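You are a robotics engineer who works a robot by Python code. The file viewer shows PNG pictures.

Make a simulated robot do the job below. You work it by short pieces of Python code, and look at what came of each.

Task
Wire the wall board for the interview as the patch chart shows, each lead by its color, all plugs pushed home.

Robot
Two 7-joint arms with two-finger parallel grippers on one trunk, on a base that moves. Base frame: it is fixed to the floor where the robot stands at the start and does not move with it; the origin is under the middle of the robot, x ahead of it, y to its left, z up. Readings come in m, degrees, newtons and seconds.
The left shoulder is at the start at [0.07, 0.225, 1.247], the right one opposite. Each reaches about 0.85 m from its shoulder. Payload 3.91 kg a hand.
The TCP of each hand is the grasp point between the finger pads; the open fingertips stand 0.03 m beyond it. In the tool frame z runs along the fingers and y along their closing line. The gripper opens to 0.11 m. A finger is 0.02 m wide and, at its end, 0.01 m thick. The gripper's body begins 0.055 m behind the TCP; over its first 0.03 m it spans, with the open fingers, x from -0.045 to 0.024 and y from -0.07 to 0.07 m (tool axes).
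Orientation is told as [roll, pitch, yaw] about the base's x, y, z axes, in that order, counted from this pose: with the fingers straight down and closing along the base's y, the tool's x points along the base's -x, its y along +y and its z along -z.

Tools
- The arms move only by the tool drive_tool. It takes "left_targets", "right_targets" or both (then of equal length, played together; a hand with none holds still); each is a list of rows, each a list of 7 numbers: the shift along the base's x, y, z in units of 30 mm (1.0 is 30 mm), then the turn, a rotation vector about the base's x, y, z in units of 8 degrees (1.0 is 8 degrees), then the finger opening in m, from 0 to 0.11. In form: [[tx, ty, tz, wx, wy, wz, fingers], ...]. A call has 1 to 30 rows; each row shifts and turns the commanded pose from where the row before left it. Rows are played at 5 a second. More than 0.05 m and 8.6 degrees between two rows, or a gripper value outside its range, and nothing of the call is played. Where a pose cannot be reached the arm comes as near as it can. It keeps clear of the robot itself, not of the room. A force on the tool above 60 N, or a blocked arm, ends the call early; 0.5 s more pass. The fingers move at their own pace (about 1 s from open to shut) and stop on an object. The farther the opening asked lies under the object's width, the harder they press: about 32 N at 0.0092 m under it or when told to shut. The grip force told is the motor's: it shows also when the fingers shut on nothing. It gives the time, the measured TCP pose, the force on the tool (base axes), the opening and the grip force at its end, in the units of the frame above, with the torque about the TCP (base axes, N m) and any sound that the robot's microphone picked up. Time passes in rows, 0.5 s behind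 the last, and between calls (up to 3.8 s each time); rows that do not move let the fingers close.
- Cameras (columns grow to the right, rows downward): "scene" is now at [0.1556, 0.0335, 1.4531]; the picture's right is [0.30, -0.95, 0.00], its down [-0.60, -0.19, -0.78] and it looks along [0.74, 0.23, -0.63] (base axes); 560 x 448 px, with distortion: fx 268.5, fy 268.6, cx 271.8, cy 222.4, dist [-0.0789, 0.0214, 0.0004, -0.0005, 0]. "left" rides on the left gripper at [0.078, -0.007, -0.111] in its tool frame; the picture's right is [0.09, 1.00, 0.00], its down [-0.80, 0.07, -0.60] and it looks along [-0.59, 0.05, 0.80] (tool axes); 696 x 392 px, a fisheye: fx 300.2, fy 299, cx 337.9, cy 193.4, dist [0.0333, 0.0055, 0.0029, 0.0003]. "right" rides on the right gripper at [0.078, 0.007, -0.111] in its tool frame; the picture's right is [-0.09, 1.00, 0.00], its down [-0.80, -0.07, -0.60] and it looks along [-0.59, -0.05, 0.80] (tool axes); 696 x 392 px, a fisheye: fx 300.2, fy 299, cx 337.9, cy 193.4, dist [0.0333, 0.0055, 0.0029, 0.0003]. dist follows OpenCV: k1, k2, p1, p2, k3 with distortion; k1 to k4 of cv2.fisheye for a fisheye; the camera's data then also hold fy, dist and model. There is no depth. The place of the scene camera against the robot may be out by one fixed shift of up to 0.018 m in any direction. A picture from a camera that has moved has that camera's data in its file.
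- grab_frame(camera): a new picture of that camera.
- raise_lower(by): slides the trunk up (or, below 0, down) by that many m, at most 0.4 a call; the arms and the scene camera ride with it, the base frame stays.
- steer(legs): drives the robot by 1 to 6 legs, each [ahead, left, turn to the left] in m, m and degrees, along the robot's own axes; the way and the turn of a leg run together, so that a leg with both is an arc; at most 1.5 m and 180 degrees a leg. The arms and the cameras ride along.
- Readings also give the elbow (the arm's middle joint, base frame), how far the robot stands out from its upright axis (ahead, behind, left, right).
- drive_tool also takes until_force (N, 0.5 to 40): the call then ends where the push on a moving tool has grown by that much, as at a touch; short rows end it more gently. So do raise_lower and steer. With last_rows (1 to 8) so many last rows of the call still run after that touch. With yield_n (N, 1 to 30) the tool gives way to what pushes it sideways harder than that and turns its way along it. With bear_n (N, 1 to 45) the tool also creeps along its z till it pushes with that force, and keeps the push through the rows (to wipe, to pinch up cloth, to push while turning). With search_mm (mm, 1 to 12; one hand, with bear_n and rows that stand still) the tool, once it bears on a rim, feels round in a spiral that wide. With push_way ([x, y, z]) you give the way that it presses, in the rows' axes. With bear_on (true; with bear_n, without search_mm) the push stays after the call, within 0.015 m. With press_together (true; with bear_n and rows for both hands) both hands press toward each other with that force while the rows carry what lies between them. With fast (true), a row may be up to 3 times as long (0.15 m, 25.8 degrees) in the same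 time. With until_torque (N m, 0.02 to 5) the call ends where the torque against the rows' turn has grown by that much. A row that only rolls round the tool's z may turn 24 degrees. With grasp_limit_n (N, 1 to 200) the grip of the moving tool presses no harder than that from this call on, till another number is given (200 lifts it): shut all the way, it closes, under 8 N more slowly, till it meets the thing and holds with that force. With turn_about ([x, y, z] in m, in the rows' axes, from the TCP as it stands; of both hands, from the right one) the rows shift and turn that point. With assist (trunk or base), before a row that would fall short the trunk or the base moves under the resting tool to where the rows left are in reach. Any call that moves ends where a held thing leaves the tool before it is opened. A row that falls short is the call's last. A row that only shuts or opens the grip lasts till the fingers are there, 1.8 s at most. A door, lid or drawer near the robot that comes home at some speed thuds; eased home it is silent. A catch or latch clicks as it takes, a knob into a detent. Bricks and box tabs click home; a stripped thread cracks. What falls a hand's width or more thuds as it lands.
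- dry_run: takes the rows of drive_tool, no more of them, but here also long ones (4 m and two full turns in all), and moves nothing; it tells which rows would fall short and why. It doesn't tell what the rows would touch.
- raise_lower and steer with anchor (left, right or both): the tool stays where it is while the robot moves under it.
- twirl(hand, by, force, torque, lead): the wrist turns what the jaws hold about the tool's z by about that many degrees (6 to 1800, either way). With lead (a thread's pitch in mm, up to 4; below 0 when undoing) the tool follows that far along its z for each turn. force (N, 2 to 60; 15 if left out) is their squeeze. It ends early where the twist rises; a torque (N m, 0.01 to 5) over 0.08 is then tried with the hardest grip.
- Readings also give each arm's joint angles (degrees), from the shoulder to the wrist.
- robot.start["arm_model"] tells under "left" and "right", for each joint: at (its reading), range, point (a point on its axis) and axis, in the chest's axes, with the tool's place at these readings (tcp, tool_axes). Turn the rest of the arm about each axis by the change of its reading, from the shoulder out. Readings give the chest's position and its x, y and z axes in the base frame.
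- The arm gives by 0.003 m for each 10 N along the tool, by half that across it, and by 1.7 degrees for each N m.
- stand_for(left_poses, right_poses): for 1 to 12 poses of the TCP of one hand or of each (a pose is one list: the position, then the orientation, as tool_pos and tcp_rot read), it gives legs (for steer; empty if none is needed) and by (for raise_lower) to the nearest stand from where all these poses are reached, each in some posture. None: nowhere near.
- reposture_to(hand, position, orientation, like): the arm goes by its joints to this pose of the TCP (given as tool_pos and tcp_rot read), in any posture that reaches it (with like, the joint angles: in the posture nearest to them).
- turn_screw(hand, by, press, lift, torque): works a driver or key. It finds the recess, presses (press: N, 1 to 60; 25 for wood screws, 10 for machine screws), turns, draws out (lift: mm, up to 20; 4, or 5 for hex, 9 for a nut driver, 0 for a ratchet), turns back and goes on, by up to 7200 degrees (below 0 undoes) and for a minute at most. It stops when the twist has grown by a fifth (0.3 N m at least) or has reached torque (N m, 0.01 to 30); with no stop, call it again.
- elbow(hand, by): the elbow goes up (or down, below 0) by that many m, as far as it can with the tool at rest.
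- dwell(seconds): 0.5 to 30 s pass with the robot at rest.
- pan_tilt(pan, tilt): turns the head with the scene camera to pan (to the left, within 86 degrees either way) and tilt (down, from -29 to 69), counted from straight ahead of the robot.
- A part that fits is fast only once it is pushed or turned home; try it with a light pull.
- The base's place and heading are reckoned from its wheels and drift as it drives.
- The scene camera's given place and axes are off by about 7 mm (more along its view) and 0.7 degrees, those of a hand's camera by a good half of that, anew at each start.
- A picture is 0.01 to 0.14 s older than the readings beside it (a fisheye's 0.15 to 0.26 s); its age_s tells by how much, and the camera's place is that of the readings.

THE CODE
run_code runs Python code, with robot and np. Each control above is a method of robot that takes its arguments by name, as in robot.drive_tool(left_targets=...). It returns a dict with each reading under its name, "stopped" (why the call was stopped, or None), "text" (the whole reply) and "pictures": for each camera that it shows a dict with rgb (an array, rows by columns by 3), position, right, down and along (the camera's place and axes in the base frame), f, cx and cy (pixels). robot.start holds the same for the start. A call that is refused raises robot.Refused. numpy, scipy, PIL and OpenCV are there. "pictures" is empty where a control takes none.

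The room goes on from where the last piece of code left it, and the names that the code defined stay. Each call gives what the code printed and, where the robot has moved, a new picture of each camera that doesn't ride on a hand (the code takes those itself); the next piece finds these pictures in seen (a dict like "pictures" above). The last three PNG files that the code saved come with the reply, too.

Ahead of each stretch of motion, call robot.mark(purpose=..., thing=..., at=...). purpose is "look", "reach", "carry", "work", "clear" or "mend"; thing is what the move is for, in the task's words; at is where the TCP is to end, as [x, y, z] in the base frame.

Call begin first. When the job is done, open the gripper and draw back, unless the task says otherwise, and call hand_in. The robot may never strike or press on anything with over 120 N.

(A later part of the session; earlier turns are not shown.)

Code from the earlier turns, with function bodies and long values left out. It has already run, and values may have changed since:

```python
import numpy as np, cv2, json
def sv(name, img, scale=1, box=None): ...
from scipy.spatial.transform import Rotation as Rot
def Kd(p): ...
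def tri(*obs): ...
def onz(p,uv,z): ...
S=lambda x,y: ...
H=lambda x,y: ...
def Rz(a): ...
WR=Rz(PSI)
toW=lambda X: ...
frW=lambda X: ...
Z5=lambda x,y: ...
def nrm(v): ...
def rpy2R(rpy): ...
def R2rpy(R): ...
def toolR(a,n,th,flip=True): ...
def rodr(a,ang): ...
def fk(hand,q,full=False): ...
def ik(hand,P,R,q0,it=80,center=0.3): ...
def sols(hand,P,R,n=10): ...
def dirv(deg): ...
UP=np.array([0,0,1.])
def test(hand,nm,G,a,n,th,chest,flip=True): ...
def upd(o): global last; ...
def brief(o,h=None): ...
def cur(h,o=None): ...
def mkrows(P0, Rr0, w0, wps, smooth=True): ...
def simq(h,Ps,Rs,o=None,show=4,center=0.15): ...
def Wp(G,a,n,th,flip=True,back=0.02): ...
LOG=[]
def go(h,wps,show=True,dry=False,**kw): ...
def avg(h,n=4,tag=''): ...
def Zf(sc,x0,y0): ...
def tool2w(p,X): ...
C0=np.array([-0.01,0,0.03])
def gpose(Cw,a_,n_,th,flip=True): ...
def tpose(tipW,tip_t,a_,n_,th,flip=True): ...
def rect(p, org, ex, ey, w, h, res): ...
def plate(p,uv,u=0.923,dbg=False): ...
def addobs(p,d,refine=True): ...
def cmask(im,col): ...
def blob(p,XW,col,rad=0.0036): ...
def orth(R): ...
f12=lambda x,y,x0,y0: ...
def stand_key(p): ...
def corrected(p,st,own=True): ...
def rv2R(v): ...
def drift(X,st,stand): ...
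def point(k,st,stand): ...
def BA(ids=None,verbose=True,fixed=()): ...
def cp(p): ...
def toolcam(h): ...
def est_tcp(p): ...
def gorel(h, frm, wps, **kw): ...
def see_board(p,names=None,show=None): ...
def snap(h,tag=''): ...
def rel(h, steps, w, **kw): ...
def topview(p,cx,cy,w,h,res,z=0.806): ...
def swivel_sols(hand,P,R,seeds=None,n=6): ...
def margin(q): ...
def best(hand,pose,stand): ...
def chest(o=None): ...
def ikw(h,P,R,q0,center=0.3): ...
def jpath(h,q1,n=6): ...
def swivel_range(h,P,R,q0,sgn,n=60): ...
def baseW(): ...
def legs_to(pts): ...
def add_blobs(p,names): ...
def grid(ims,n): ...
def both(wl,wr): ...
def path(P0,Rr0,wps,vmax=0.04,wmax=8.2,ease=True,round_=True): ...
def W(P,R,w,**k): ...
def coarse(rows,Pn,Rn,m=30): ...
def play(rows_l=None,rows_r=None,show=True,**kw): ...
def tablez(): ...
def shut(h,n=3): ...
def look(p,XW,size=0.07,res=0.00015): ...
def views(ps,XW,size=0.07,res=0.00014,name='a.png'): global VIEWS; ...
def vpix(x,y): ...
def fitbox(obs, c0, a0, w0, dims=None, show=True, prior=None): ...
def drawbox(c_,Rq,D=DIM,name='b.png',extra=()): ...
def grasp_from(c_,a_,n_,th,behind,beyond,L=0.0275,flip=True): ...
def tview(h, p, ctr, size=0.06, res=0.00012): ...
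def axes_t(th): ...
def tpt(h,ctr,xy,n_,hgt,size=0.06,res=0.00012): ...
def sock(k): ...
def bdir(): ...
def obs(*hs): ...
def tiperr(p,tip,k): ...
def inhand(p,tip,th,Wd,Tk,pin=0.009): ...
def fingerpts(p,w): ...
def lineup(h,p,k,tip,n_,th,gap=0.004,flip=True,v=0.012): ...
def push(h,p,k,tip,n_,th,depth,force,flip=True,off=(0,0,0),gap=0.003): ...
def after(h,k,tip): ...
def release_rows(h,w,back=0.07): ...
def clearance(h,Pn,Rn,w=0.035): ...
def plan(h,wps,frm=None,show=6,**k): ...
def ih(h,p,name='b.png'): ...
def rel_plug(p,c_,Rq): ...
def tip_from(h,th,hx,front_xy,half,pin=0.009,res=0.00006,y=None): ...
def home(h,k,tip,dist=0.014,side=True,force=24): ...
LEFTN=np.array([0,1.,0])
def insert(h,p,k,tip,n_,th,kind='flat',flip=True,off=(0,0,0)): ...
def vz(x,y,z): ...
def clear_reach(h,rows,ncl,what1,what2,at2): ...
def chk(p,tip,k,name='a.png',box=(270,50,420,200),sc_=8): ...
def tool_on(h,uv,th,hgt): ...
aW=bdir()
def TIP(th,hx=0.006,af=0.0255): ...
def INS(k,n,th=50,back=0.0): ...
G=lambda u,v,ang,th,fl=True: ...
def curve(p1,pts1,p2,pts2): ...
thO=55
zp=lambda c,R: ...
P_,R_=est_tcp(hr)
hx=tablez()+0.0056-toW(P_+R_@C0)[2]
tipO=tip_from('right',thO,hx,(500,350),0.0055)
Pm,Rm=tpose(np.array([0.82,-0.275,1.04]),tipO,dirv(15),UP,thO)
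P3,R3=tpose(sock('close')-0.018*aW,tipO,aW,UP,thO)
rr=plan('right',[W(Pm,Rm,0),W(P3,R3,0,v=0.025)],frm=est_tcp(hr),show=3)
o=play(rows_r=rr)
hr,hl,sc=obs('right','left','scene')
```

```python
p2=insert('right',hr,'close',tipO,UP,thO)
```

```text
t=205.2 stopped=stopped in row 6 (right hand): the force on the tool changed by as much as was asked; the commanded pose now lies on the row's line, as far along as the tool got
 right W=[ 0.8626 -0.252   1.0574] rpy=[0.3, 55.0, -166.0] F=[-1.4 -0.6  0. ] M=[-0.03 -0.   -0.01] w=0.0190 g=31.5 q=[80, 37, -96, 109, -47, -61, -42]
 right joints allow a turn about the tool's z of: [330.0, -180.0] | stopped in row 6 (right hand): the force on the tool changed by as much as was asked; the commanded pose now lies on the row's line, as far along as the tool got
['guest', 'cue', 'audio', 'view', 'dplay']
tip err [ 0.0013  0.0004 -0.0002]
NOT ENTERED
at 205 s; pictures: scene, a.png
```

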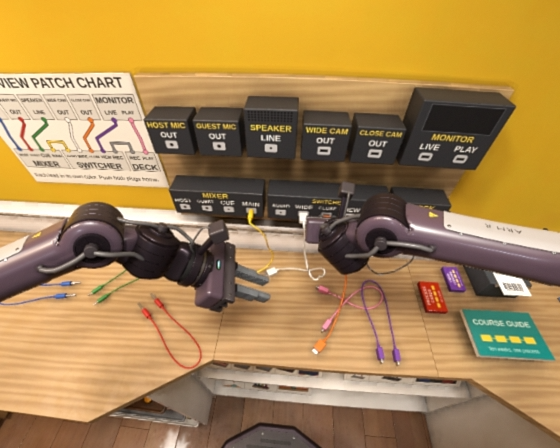

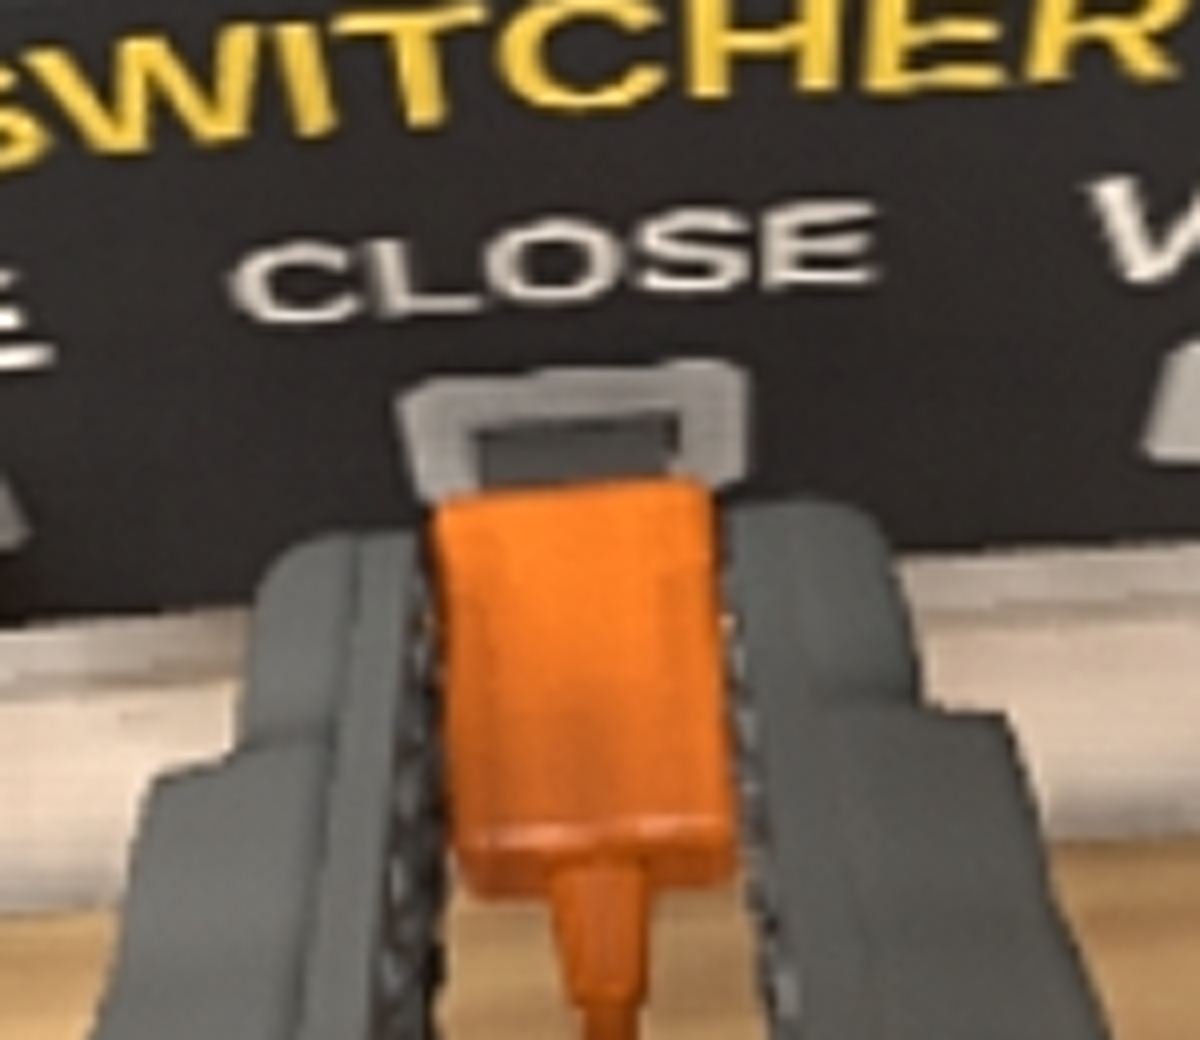

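```python
p2=home('right','close',tipO,dist=0.0145)
```

```text
t=207.0 stopped=None
 right W=[ 0.8685 -0.2526  1.0581] rpy=[0.4, 54.6, -165.9] F=[-17.3  -4.    3.5] M=[-0.05  0.33 -0.18] w=0.0190 g=32.2 q=[80, 36, -96, 106, -46, -59, -43]
 right joints allow a turn about the tool's z of: [320.0, -170.0] | heard: snap
t=208.0 stopped=None
 right W=[ 0.8682 -0.2524  1.0577] rpy=[0.3, 55.1, -166.3] F=[ 2.5 -2.9 -0.2] M=[-0.07 -0.   -0.03] w=0.0190 g=32.0 q=[80, 37, -96, 108, -46, -61, -42]
 right joints allow a turn about the tool's z of: [330.0, -180.0]
['guest', 'cue', 'audio', 'view', 'dplay']
tip err [0.0078 0.0003 0.    ]
at 208 s; pictures: scene, a.png
```

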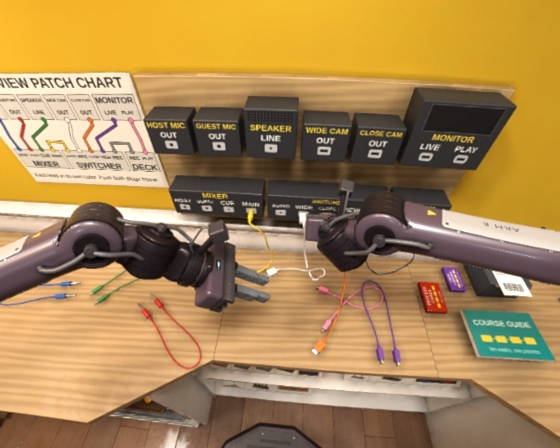

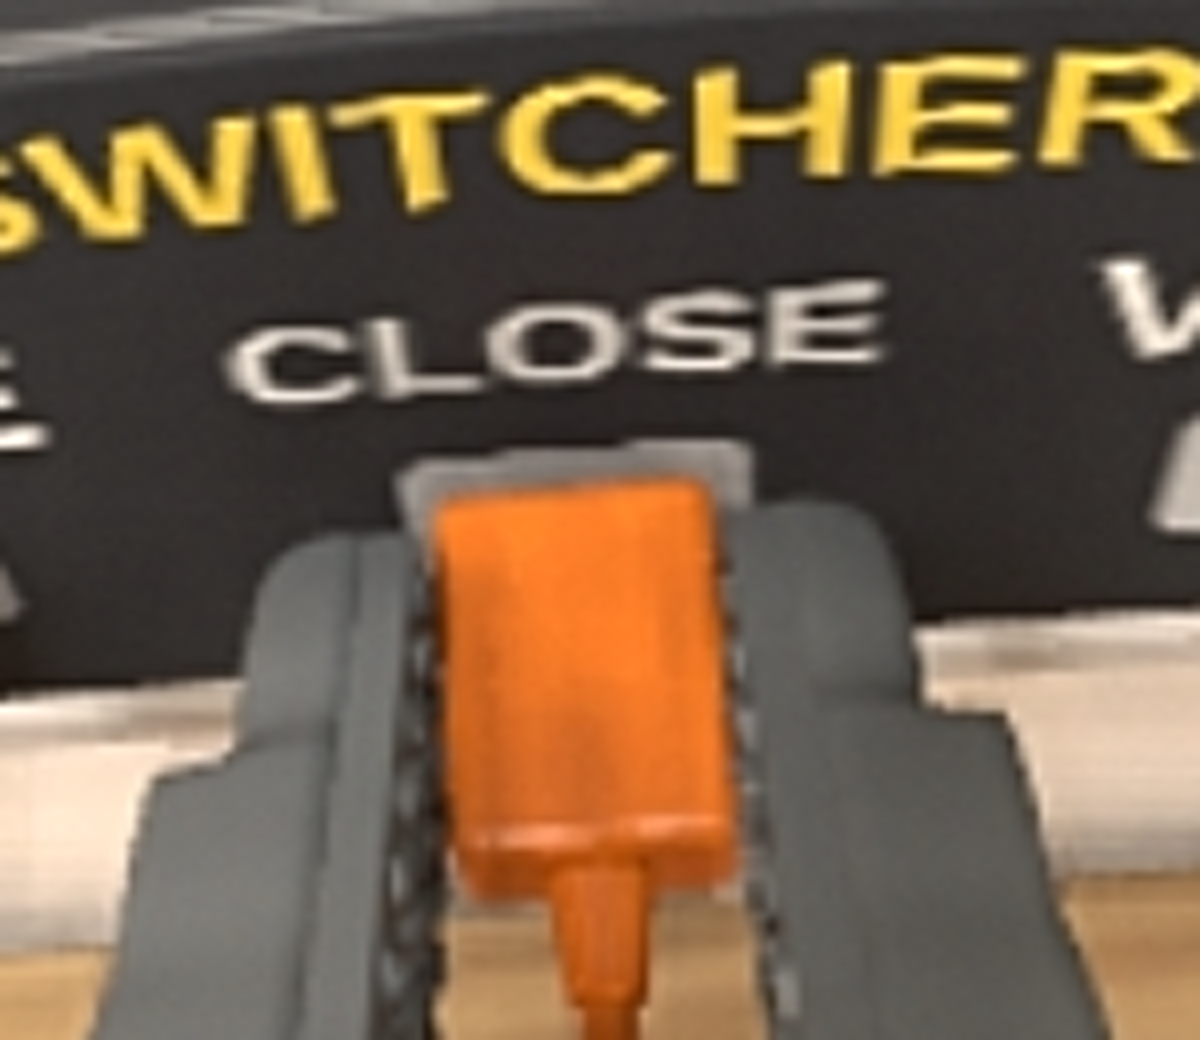

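```python
hl,sc=obs('left','scene'); ql,qs=cp(hl),cp(sc)
views([ql,qs],[0.665,-0.43,0.81],0.12,0.0002)
```

```text
[['audio'], ['host', 'cue', 'audio', 'hostmic', 'guestmic', 'speaker', 'widecam', 'closecam', 'live', 'mplay']]
at 208 s; pictures: a.png
```

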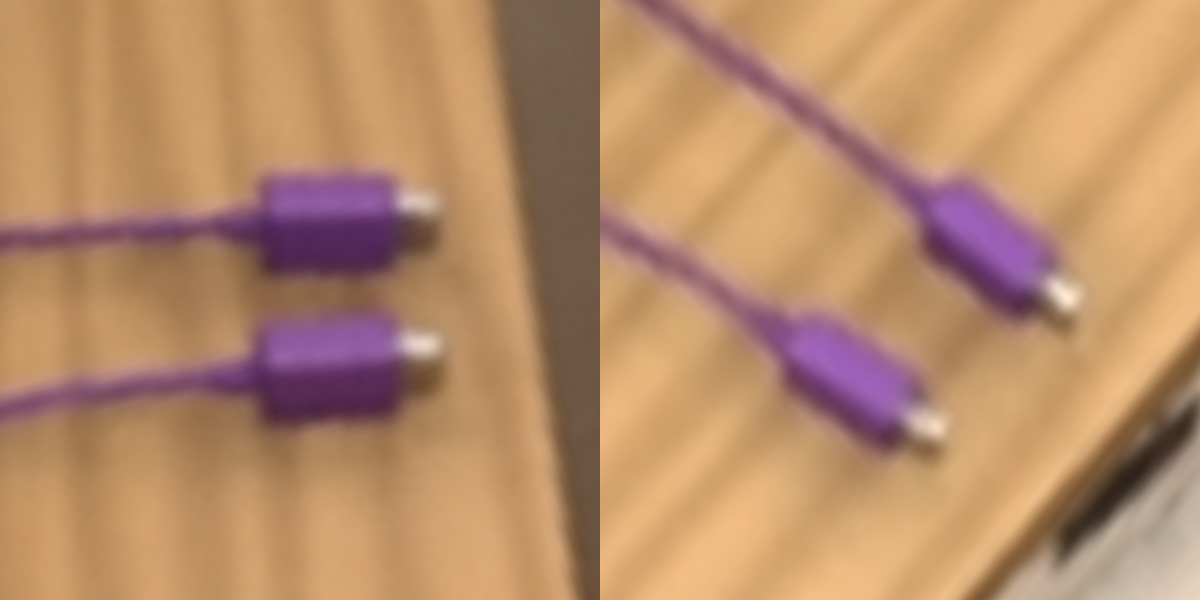

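```python
for nm,a,b in (('P1',(330,368),(852,382)),('P2',(328,223),(988,250))):
    X,r=tri(vpix(*a),vpix(*b)); print(nm,toW(X),r,vz(*a,0.81),vz(*b,0.81))
print(vz(930,428,0.815),vz(770,330,0.81),vz(425,352,0.815),vz(230,376,0.81))
cP=np.array([0.661,-0.413,0.81]); thT=25
def GT(c,ang,th=25,hz=0.004,sh=0.0): # turning grasp, ang = heading of the hand
    return gpose(np.r_[c[:2],tablez()+hz]-dirv(ang)*(0.005+sh),dirv(ang),UP,th)
Pc,Rc=cur('right'); PT,RT=GT(cP,0); PE,RE=GT(np.array([0.695,-0.385,0]),100)
wps=[W(Pc,Rc,0.028,n=3),W(Pc-0.07*Rc[:,2],Rc,0.028,v=0.025),W(frW([0.71,-0.36,1.05]),WR@toolR(dirv(10),UP,38),0.024),W(PT+[0,0,0.055],RT,0.022)]
rr=plan('right',wps+[W(PT,RT,0.022),W(PE,RE,0.022)],show=3)
```

```text
P1 [ 0.6597 -0.4092  0.8124] [array([0. , 0.1]), array([ 0., -0.])] [ 0.6597 -0.4115  0.81  ] [ 0.6604 -0.41    0.81  ]
P2 [ 0.6583 -0.4495  0.8116] [array([0.1, 0.1]), array([ 0. , -0.1])] [ 0.6584 -0.4513  0.81  ] [ 0.6586 -0.45    0.81  ]
[ 0.6407 -0.4105  0.815 ] [ 0.6803 -0.4082  0.81  ] [ 0.6414 -0.4105  0.815 ] [ 0.6793 -0.4101  0.81  ]
28 rows; every row is in reach
clear: body-board 0.062 (row 0), fingers-board 0.007, body-table 0.067, fingers-table 0.004
0 [ 76  37 -93 107 -45 -62 -46] 0.0 elb [ 0.6  -0.56  1.26]
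3 [ 69  39 -85 108 -42 -64 -55] 0.0 elb [ 0.59 -0.57  1.24]
6 [ 46  34 -52 119 -73 -77 -48] 0.0 elb [ 0.55 -0.55  1.15]
9 [ 38  58 -46 135 -74 -53 -49] 0.0 elb [ 0.47 -0.64  1.2 ]
12 [ 27  72 -55 133 -50 -49 -63] 0.0 elb [ 0.42 -0.67  1.23]
15 [ 17  69 -63 121 -27 -49 -79] 0.0 elb [ 0.4  -0.67  1.21]
18 [  18   69  -66  114  -23  -36 -100] 0.0 elb [ 0.4  -0.67  1.21]
21 [  23   69  -66  109  -31  -21 -119] 0.0 elb [ 0.41 -0.67  1.21]
24 [  33   65  -70  102  -42   -9 -138] 0.0 elb [ 0.44 -0.66  1.21]
27 [  47   59  -81   92  -52    2 -158] 0.0 elb [ 0.48 -0.64  1.21]
28 [  53   57  -86   89  -54    5 -164] 0.0 elb [ 0.5  -0.63  1.22]
at 208 s; pictures: scene
```

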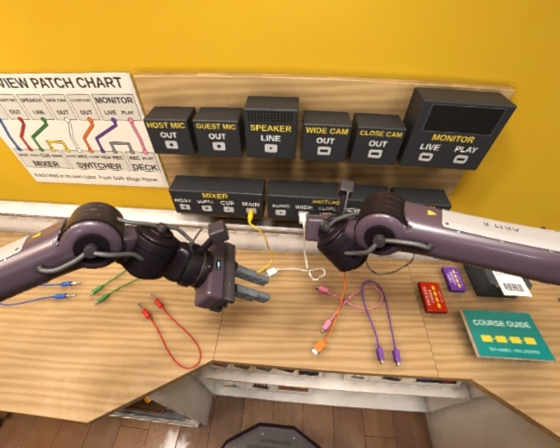

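```python
cP=np.array([0.660,-0.4105,0.81]); PT,RT=GT(cP,1)
wps[-1]=W(PT+[0,0,0.045],RT,0.022)
rr=path(Pc,Rc,wps)[0]
o=clear_reach('right',rr,6,'orange plug in SWITCHER CLOSE','purple lead, first plug (to turn it)',PT)
hr,hl,sc=obs('right','left','scene'); views([cp(hr),cp(hl)],cP,0.09,0.00014); sv('b.png',hl['rgb'],2)
```

```text
t=213.6 stopped=None
 right W=[ 0.6508 -0.4111  0.8777] rpy=[0.0, 24.9, -165.5] F=[-0.5  0.1  0. ] M=[-0.01  0.03  0.  ] w=0.0218 g=0.0 q=[50, 72, -98, 124, -27, -47, -68]
 right joints allow a turn about the tool's z of: [250.0, -110.0]
[[], ['audio'], ['guest', 'audio', 'view', 'dplay', 'hostmic', 'guestmic', 'speaker', 'widecam', 'closecam', 'live', 'mplay']]
at 214 s; pictures: scene, a.png, b.png
```

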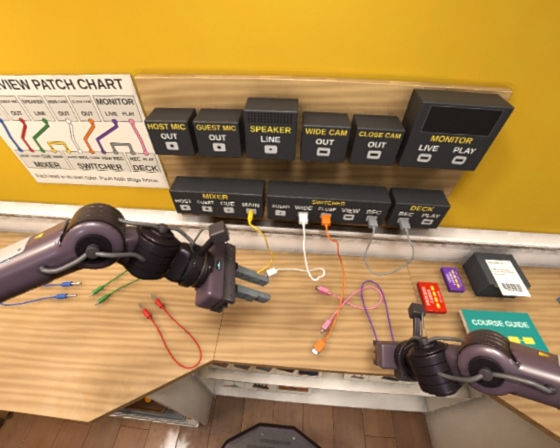

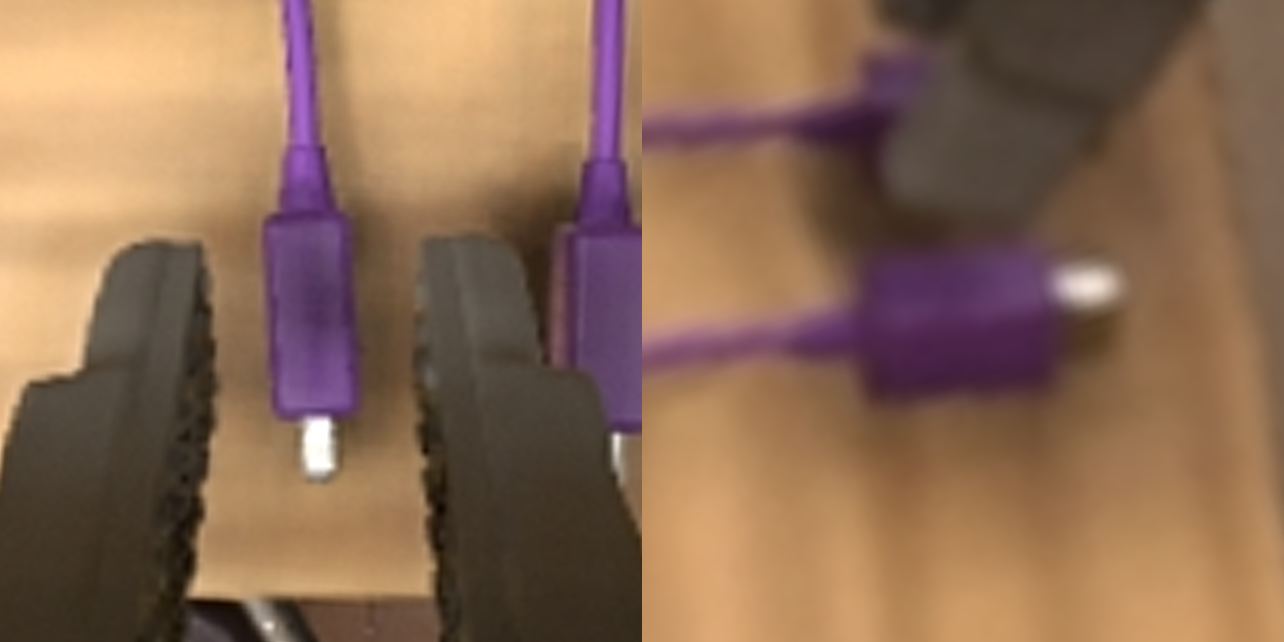

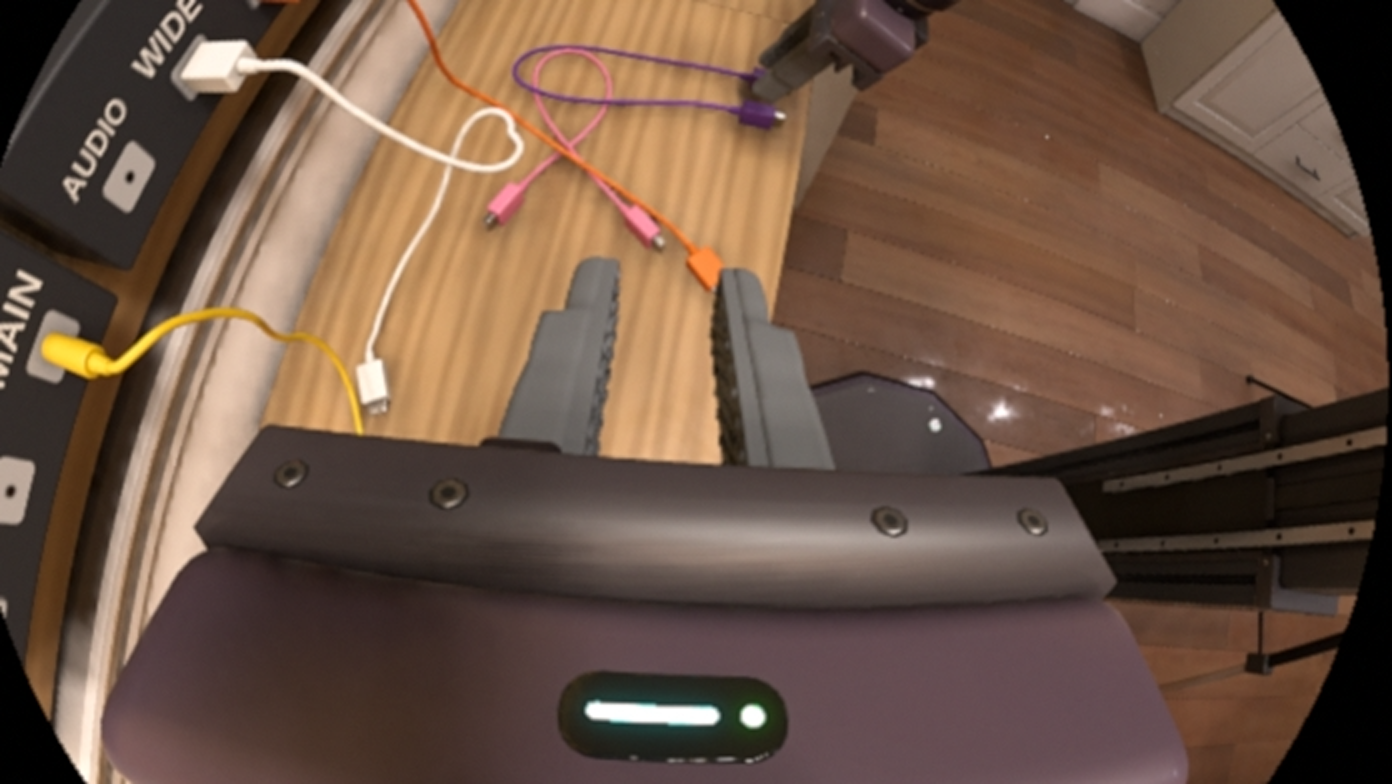

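```python
a,b=vz(306,213,0.8197),vz(316,417,0.8197); cP=(a+b)/2; angP=np.degrees(np.arctan2(*(a-b)[1::-1])); print(cP,angP,np.linalg.norm(a-b))
PT,RT=GT(cP,angP); fr=est_tcp(hr)
o=play(rows_r=path(*fr,[W(PT,RT,0.022,v=0.018)])[0]+[[0,0,0,0,0,0,0.0]]*3)
PE,RE=GT(np.array([0.69,-0.39,0]),103,hz=0.0043); Pm,Rm=GT(np.array([0.672,-0.395,0]),50,hz=0.009)
robot.mark(purpose='carry',thing='purple plug, turned on the bench for a plugging grip',at=list(map(float,PE)))
rr=plan('right',[W(Pm,Rm,0),W(PE+[0,0,0.003],RE,0),W(PE,RE,0,n=1)],frm=(PT,RT),show=0)
o=play(rows_r=rr)
hr,hl,sc=obs('right','left','scene'); views([cp(hr),cp(hl),cp(sc)],[0.70,-0.39,0.81],0.16,0.00028)
```

```text
[ 0.6613 -0.4094  0.8197] 2.7809090071346025 0.027291308604591395
t=215.7 stopped=None
 right W=[ 0.6539 -0.4091  0.836 ] rpy=[0.1, 24.8, -164.0] F=[ 0.8  0.3 -0.7] M=[-0.03  0.01  0.  ] w=0.0111 g=32.1 q=[47, 68, -100, 116, -18, -45, -75]
 right joints allow a turn about the tool's z of: [360.0, -110.0]
14 rows; every row is in reach
clear: body-board 0.146 (row 13), fingers-board 0.225, body-table 0.067, fingers-table 0.004
t=219.0 stopped=None
 right W=[ 0.6913 -0.398   0.8368] rpy=[-0.3, 25.2, -63.7] F=[ 0.5  0.3 -1. ] M=[ 0.01  0.02 -0.01] w=0.0112 g=31.9 q=[69, 56, -109, 91, -45, 11, -160]
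 right joints allow a turn about the tool's z of: [350.0, -20.0]
[[], ['audio'], ['cue', 'audio', 'view', 'dplay', 'hostmic', 'guestmic', 'speaker', 'widecam', 'closecam', 'live', 'mplay']]
at 219 s; pictures: scene, a.png
```

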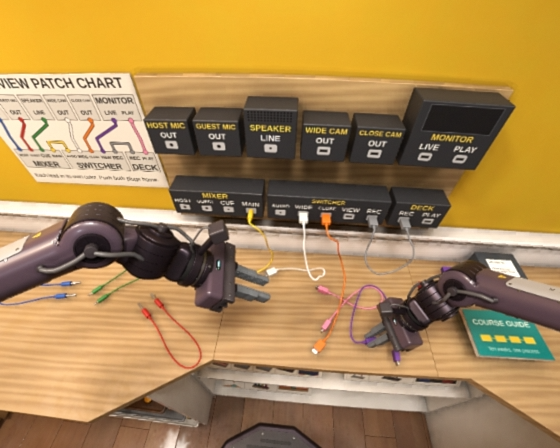

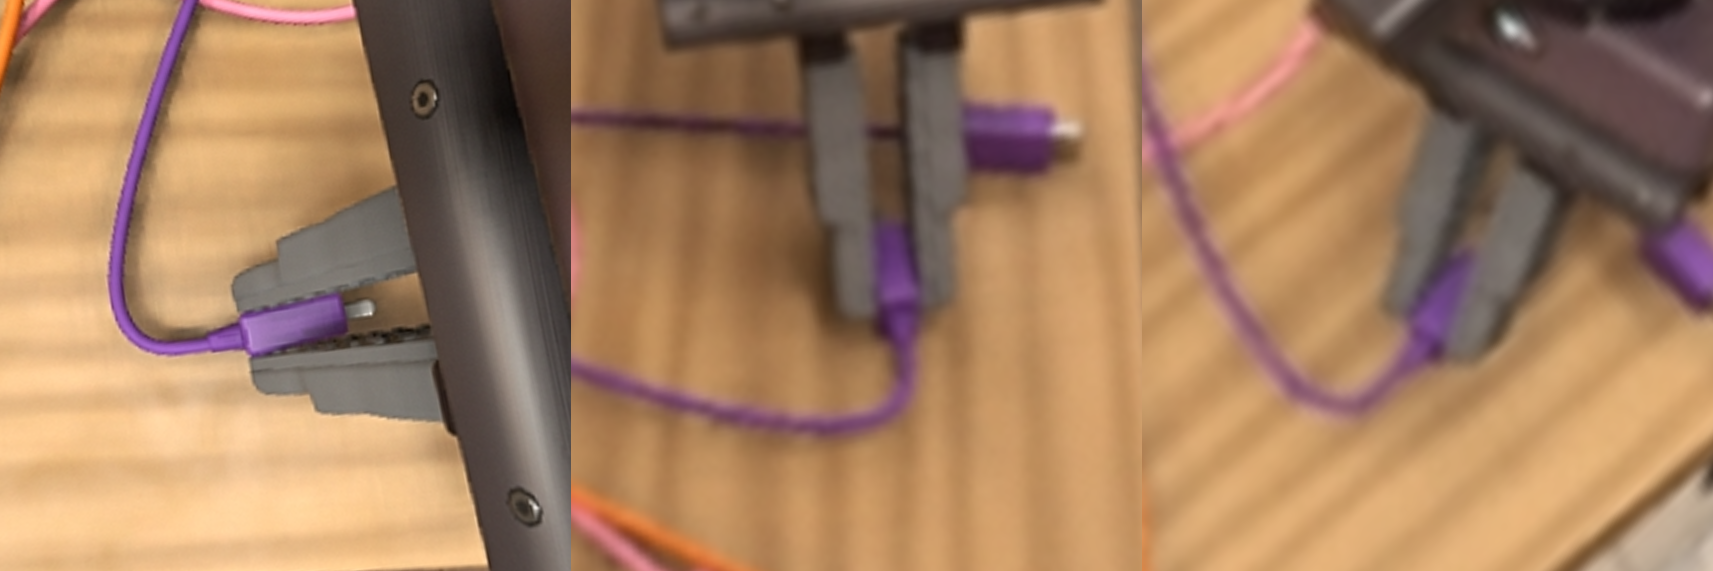

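```python
Pc,Rc=cur('right'); Pw=frW([0.66,-0.52,0.95]); Rw=WR@toolR(dirv(75),UP,35)
robot.mark(purpose='clear',thing='purple plug on the bench',at=list(map(float,Pw)))
rr=plan('right',[W(Pc,Rc,0.019,n=2),W(Pc-0.04*Rc[:,2],Rc,0.022,v=0.02),W(Pw,Rw,0.022)],show=0)
o=play(rows_r=rr)
hr,hl,sc=obs('right','left','scene'); views([cp(hr),cp(hl),cp(sc)],[0.70,-0.39,0.81],0.12,0.00021)
```

```text
8 rows; every row is in reach
clear: body-board 0.136 (row 4), fingers-board 0.209, body-table 0.067, fingers-table 0.005
t=221.8 stopped=None
 right W=[ 0.661  -0.5198  0.9504] rpy=[0.0, 35.0, -91.8] F=[ 0.4 -0.2  0.2] M=[ 0.   -0.03 -0.02] w=0.0218 g=0.1 q=[72, 92, -102, 107, -44, 23, -149]
 right joints allow a turn about the tool's z of: [320.0, -20.0]
[[], ['audio'], ['cue', 'audio', 'view', 'dplay', 'hostmic', 'guestmic', 'speaker', 'widecam', 'closecam', 'live', 'mplay']]
at 222 s; pictures: scene, a.png
```

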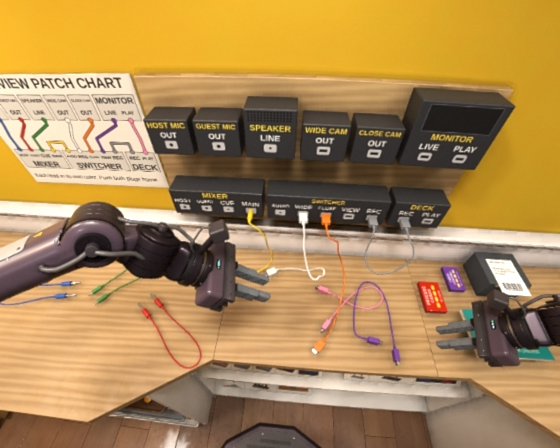

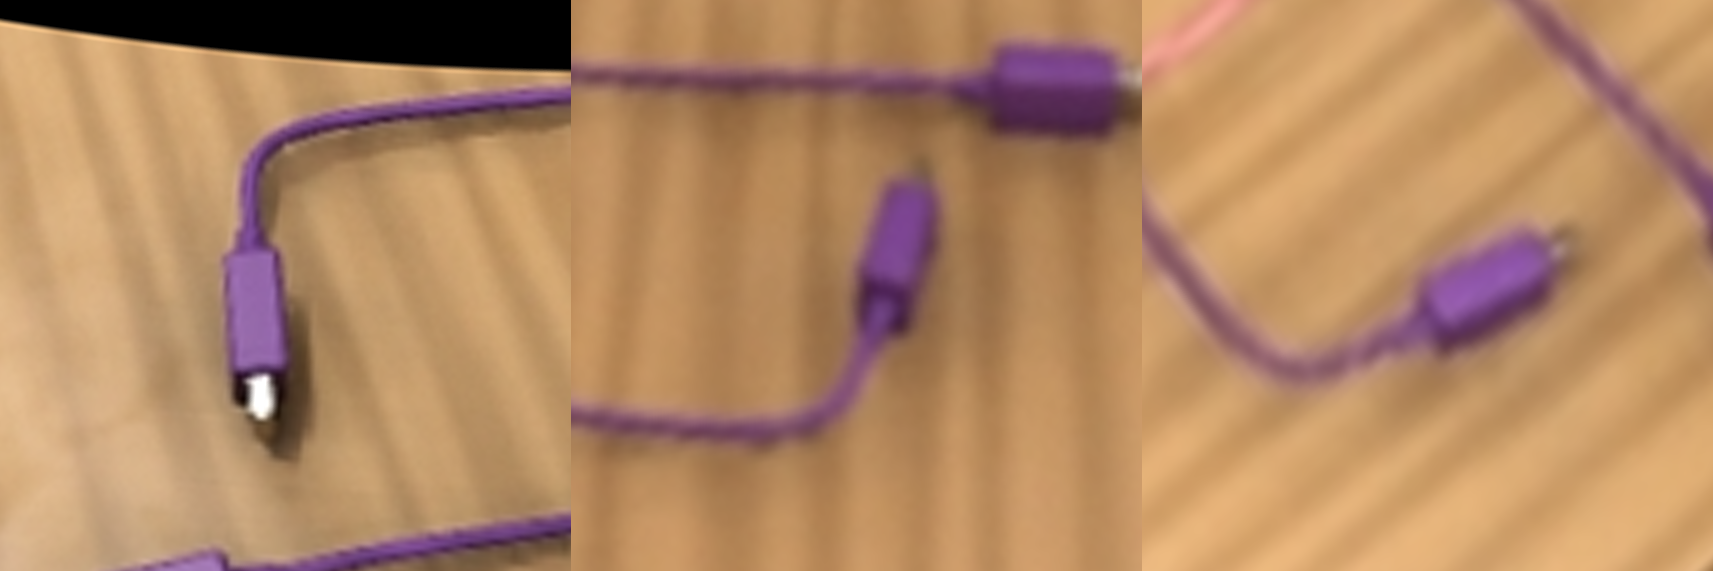

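```python
ze=lambda c,R:[(c[2]-(tablez()+0.0098))/0.0004,R[2,0]/0.03,R[2,2]/0.03]
cP,RP=fitbox([((-1,1,1),(222,257)),((-1,1,-1),(278,250)),((1,1,1),(232,375)),((1,1,-1),(288,370)),((1,-1,1),(236,405))],np.array([0.685,-0.39,0.81]),dirv(255),[0,0,1.],prior=ze)
angP=np.degrees(np.arctan2(RP[1,0],RP[0,0])); print(angP)
ql,qs=cp(hl),cp(sc)
oc=curve(ql,[H(412,5),H(440,70),H(480,100),H(530,125),H(580,165),H(630,200),H(685,250)],qs,[(328,228),(333,238),(340,243),(342,260),(344,285),(343,305),(338,322),(328,337),(322,344)])
thP=53; PG,RG=grasp_from(cP,dirv(angP),UP,thP,0.0165,0.0072,L=0.027)
print('wing',[np.round(toW(PG+RG@[x,-0.07,z]),3) for x in(-.024,.024) for z in(-.055,-.1)],'wrist',toW(PG+RG@[0,0,-.19]))
rl=plan('left',[W(frW([0.665,-0.27,0.98]),RG,0.022),W(PG+[0,0,0.04],RG,0.022,v=0.03),W(PG,RG,0.022)],frm=est_tcp(hl),show=3)
```

```text
c [ 0.6915 -0.3986  0.8102] a [-0.1788 -0.9838 -0.0144] w [-0.0082 -0.0131  0.9999] dims [0.027  0.0194 0.011 ] rms 0.44189669810502885
-100.29879772796217
[206.   2.] [ 0.86  -0.295  0.98 ] 0.2
[220.  35.] [ 0.872 -0.315  0.904] 0.2
[240.  50.] [ 0.854 -0.323  0.867] 0.1
[265.  62.] [ 0.822 -0.329  0.839] 0.0
[290.  82.] [ 0.787 -0.331  0.794] 0.1
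[315. 100.] [ 0.741 -0.315  0.784] 0.1
[342. 125.] [ 0.689 -0.279  0.791] 0.0
wing [array([ 0.775, -0.333,  0.843]), array([ 0.781, -0.298,  0.87 ]), array([ 0.769, -0.361,  0.881]), array([ 0.776, -0.326,  0.908])] wrist [ 0.7223 -0.2287  0.9434]
11 rows; every row is in reach
clear: body-board 0.134 (row 10), fingers-board 0.186, body-table 0.026, fingers-table 0.003
0 [  47   64  -59  125  -48    5 -119] 0.0 elb [0.47 0.32 1.23]
3 [  53   43  -74  111  -46    3 -130] 0.0 elb [0.54 0.24 1.19]
6 [  58   25  -88   93  -38    7 -135] 0.0 elb [0.59 0.16 1.18]
9 [  59   10  -98   72  -29   13 -136] 0.0 elb [0.61 0.08 1.17]
11 [  56    0 -105   55  -22   20 -136] 0.0 elb [0.6  0.03 1.15]
at 222 s; pictures: scene, b.png
```

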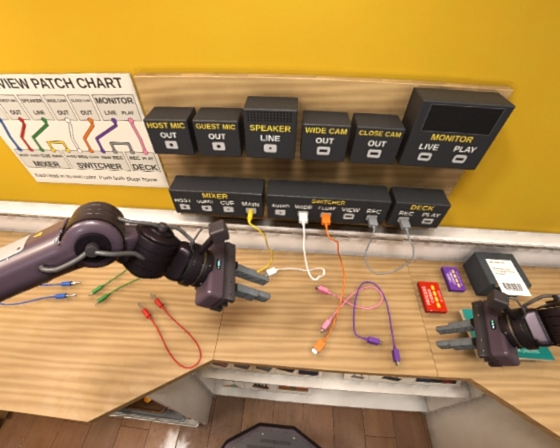

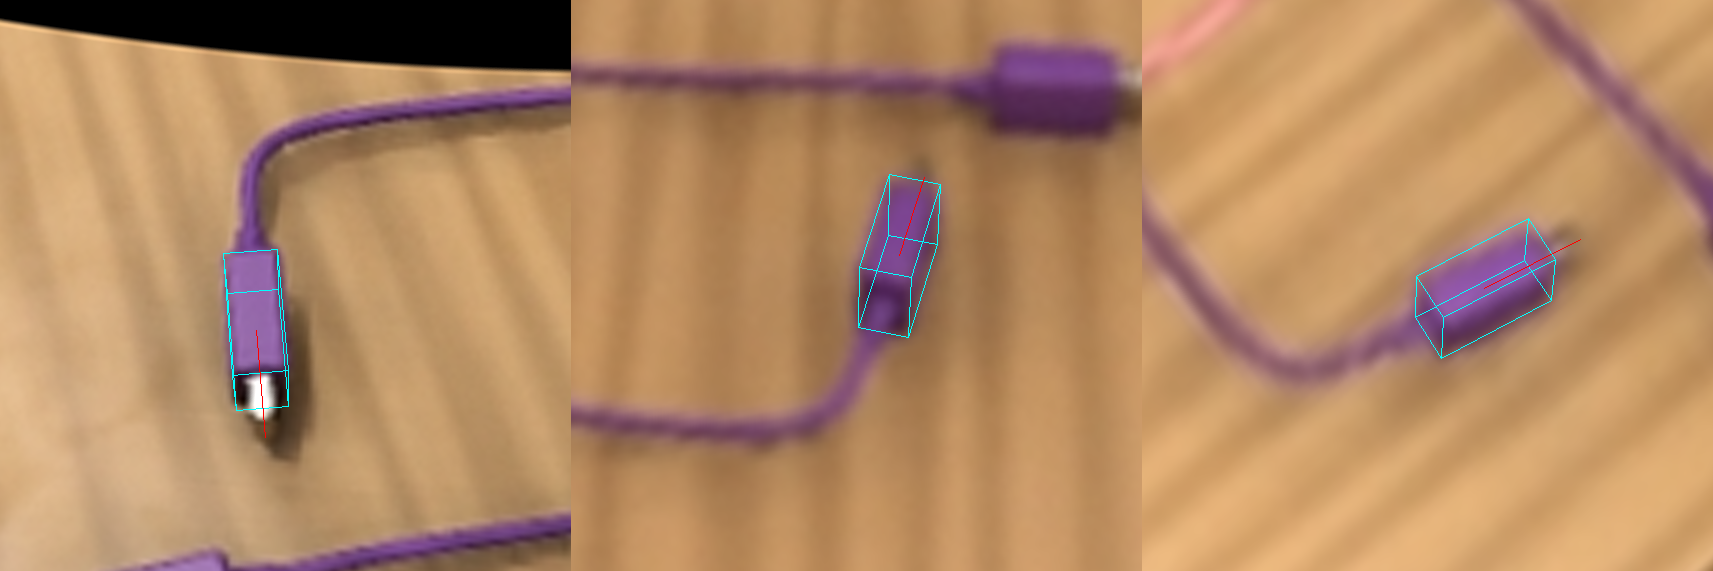

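```python
robot.mark(purpose='reach',thing='purple lead, first plug',at=list(map(float,PG)))
rl=path(*est_tcp(hl),[W(frW([0.665,-0.27,0.98]),RG,0.022),W(PG+[0,0,0.035],RG,0.022,v=0.03)])[0]
o=play(rows_l=rl)
hr,hl,sc=obs('right','left','scene'); views([cp(hl),cp(hr)],cP,0.07,0.0001)
```

```text
t=225.2 stopped=None
 left W=[ 0.6927 -0.3778  0.8633] rpy=[0.0, 52.8, 93.1] F=[-0.6 -0.6  0.4] M=[-0.04  0.01  0.  ] w=0.0215 g=0.0 q=[47, 4, -82, 62, -40, 7, -152]
 left joints allow a turn about the tool's z of: [80.0, -150.0]
[[], [], ['cue', 'audio', 'dplay', 'hostmic', 'guestmic', 'speaker', 'widecam', 'closecam', 'live', 'mplay']]
at 225 s; pictures: scene, a.png
```

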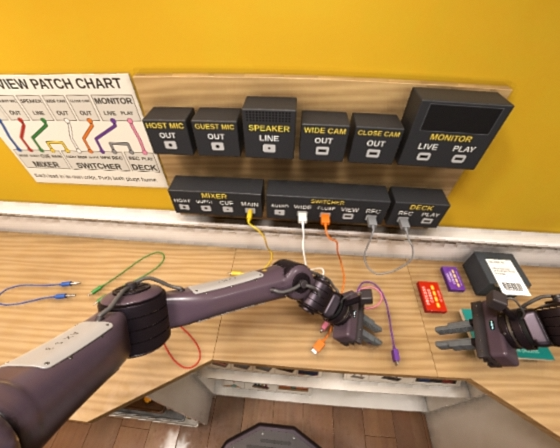

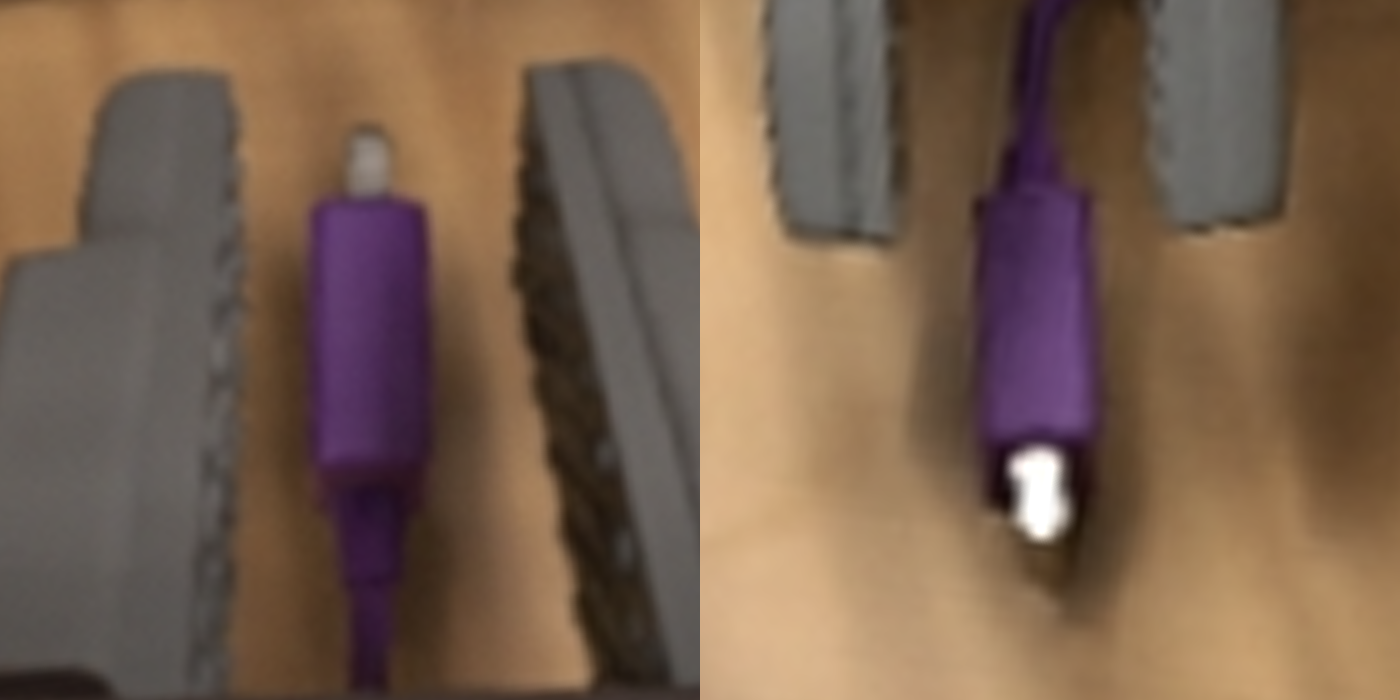

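```python
f_,r_=vz(368,200,tablez()+0.0195),vz(372,470,tablez()+0.0195); cP=np.r_[((f_+r_)/2)[:2],tablez()+0.0097]; angP=np.degrees(np.arctan2(*(f_-r_)[1::-1])); print(cP,angP,np.linalg.norm(f_-r_))
PG,RG=grasp_from(cP,dirv(angP),UP,thP,0.0165,0.0072,L=0.027)
o=play(rows_l=path(*est_tcp(hl),[W(PG,RG,0.022,v=0.012)])[0]+[[0,0,0,0,0,0,0.022]]+[[0,0,0,0,0,0,0.0]]*3)
hr,hl=obs('right','left'); ih('left',hl); views([cp(hl),cp(hr)],cP,0.07,0.0001)
```

```text
[ 0.6899 -0.3965  0.8102] -101.14405358591122 0.027301578365905632
t=227.4 stopped=None
 left W=[ 0.6929 -0.3771  0.8304] rpy=[0.2, 53.1, 92.2] F=[-0.2  0.1  0.4] M=[ 0.03 -0.01 -0.01] w=0.0108 g=32.1 q=[48, 0, -87, 53, -37, 13, -154]
 left joints allow a turn about the tool's z of: [70.0, -150.0]
[[], []]
at 227 s; pictures: scene, b.png, a.png
```

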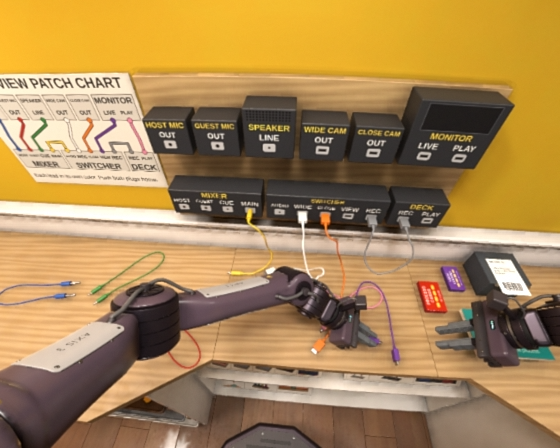

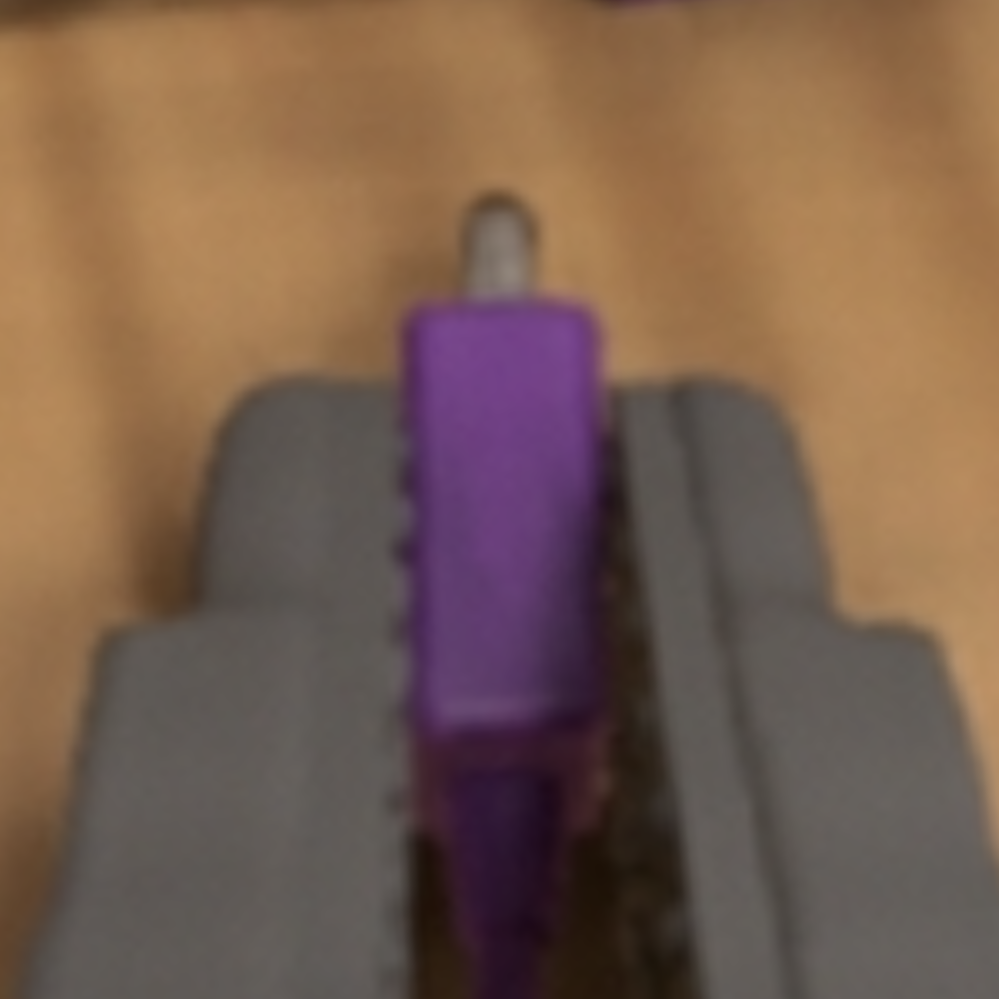

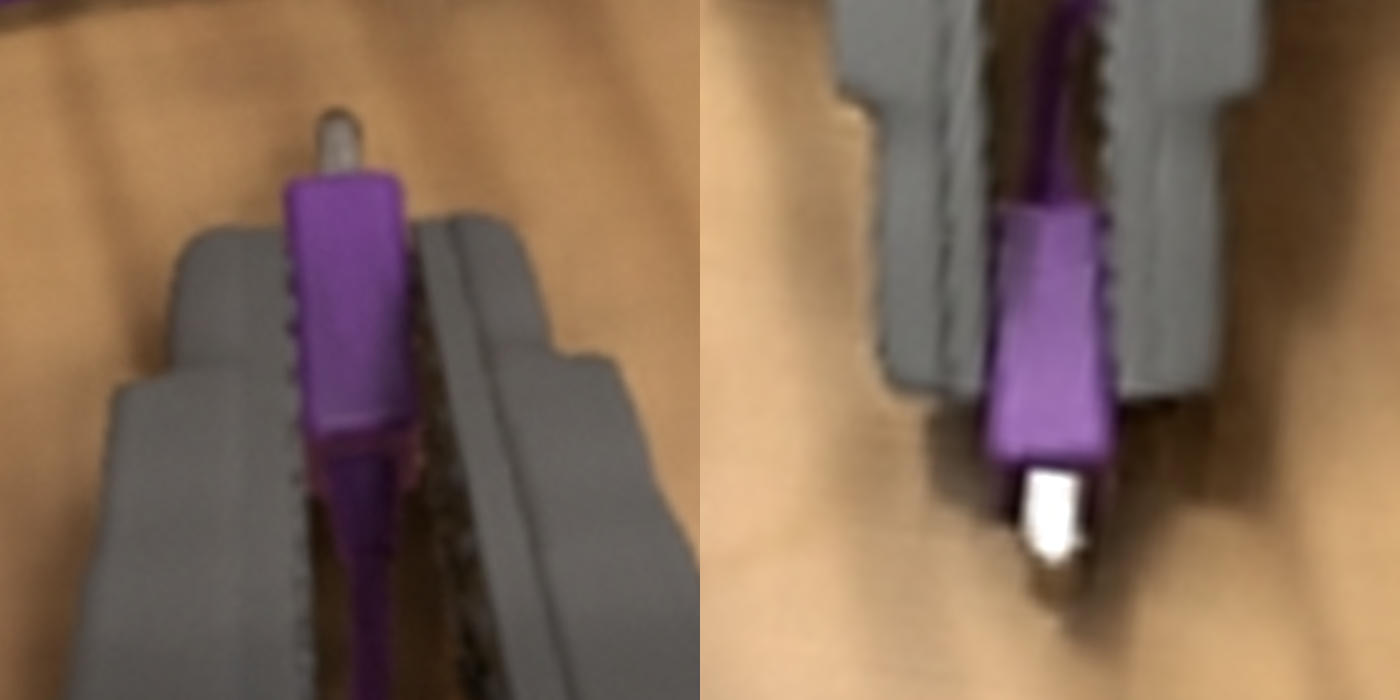

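```python
Xf,r1=tri(vpix(343,176),vpix(1050,460)); Xr,r2=tri(vpix(362,428),vpix(1048,205)); print(toW(Xf),toW(Xr),r1,r2)
P_,R_=est_tcp(hl); hx=tablez()+0.0097-toW(P_+R_@C0)[2]; print(hx)
tipP=tip_from('left',thP,hx,(502,302),0.0097); print(tipP)
P3,R3=tpose(sock('view')-0.03*aW,tipP,aW,LEFTN,thP)
rot=lambda s,Ra,Rb: rv2R(s*Rot.from_matrix(Rb@Ra.T).as_rotvec())@Ra
Rm=rot(0.8,R_,R3); P2=frW([0.80,-0.33,1.02])-Rm@tipP
Rm1=rot(0.2,R_,R3); P1=frW([0.70,-0.41,0.88])-Rm1@tipP
rl=plan('left',[W(P1,Rm1,0,v=0.03),W(P2,Rm,0),W(P3,R3,0,v=0.025)],frm=(P_,R_),show=3)
```

```text
[ 0.6867 -0.4115  0.8181] [ 0.692  -0.3849  0.8188] [array([-0.2, -0. ]), array([-0.1,  0. ])] [array([-0.4, -0. ]), array([-0.2,  0. ])]
0.006005685553305051
Traceback (most recent call last):
  File "code57", line 4, in tpt
    t=toolcam(h); X=tview(h,h11,ctr,size,res)[1]; Y=X[int(round(xy[1])),int(round(xy[0]))]; dd=Y-t['position']
                    ~~~~~^^^^^^^^^^^^^^^^^^^^
  File "code56", line 8, in tview
    uv=proj(t,X.reshape(-1,3)).reshape(n,n,2).astype(np.float32)
       ~~~~^^^^^^^^^^^^^^^^^^^
  File "code2", line 27, in proj
    c=(X.reshape(-1,3)-p['position'])@camR(p); K,d=Kd(p)
                                                   ~~^^^
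  File "code2", line 6, in Kd
    return np.array([[p['f'],0,p['cx']],[0,p['fy'],p['cy']],[0,0,1.]]), np.array(p['dist'],float)
                      ~^^^^^
KeyError: 'f'
at 227 s; pictures: none, as the robot has not moved
```

```python
r2=[p for p in LOG if p['cam']=='right'][0]; CAM0=r2
hx=0.0051
tipP=tip_from('left',thP,hx,(502,302),0.0097); print(tipP)
P3,R3=tpose(sock('view')-0.03*aW,tipP,aW,LEFTN,thP)
rot=lambda s,Ra,Rb: rv2R(s*Rot.from_matrix(Rb@Ra.T).as_rotvec())@Ra
Rm=rot(0.8,R_,R3); P2=frW([0.80,-0.33,1.02])-Rm@tipP
Rm1=rot(0.2,R_,R3); P1=frW([0.70,-0.41,0.88])-Rm1@tipP
rl=plan('left',[W(P1,Rm1,0,v=0.03),W(P2,Rm,0),W(P3,R3,0,v=0.025)],frm=(P_,R_),show=3)
print(toW(P3+R3@[0.078,0,-.111]),toW(P3+R3@[0.024,-0.07,-.055]),toW(P3+R3@[0.024,-0.07,-.1]))
```

```text
front a 0.01726083027906136 y 0.0001544242730144238
[0.0099 0.0002 0.0479]
16 rows; every row is in reach
clear: body-board 0.093 (row 16), fingers-board 0.043, body-table 0.027, fingers-table 0.004
0 [  51    0  -94   53  -32   17 -147] 0.0 elb [0.59 0.03 1.13]
3 [  48   12  -91   69  -19   19 -127] 0.0 elb [0.58 0.1  1.13]
6 [  40   19  -83   77  -10   20 -112] 0.0 elb [0.54 0.13 1.11]
9 [ 30  23 -74  85  -1  16 -98] 0.0 elb [0.5  0.15 1.08]
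12 [ 21  23 -66  93   8   7 -85] 0.0 elb [0.46 0.15 1.06]
15 [ 18  16 -60  92  16  -3 -72] 0.0 elb [0.45 0.12 1.05]
16 [ 19  13 -59  91  19  -7 -68] 0.0 elb [0.46 0.11 1.05]
[ 0.7902 -0.1592  1.0347] [ 0.803  -0.2359  0.9647] [ 0.7669 -0.2091  0.9647]
at 227 s; pictures: scene
```

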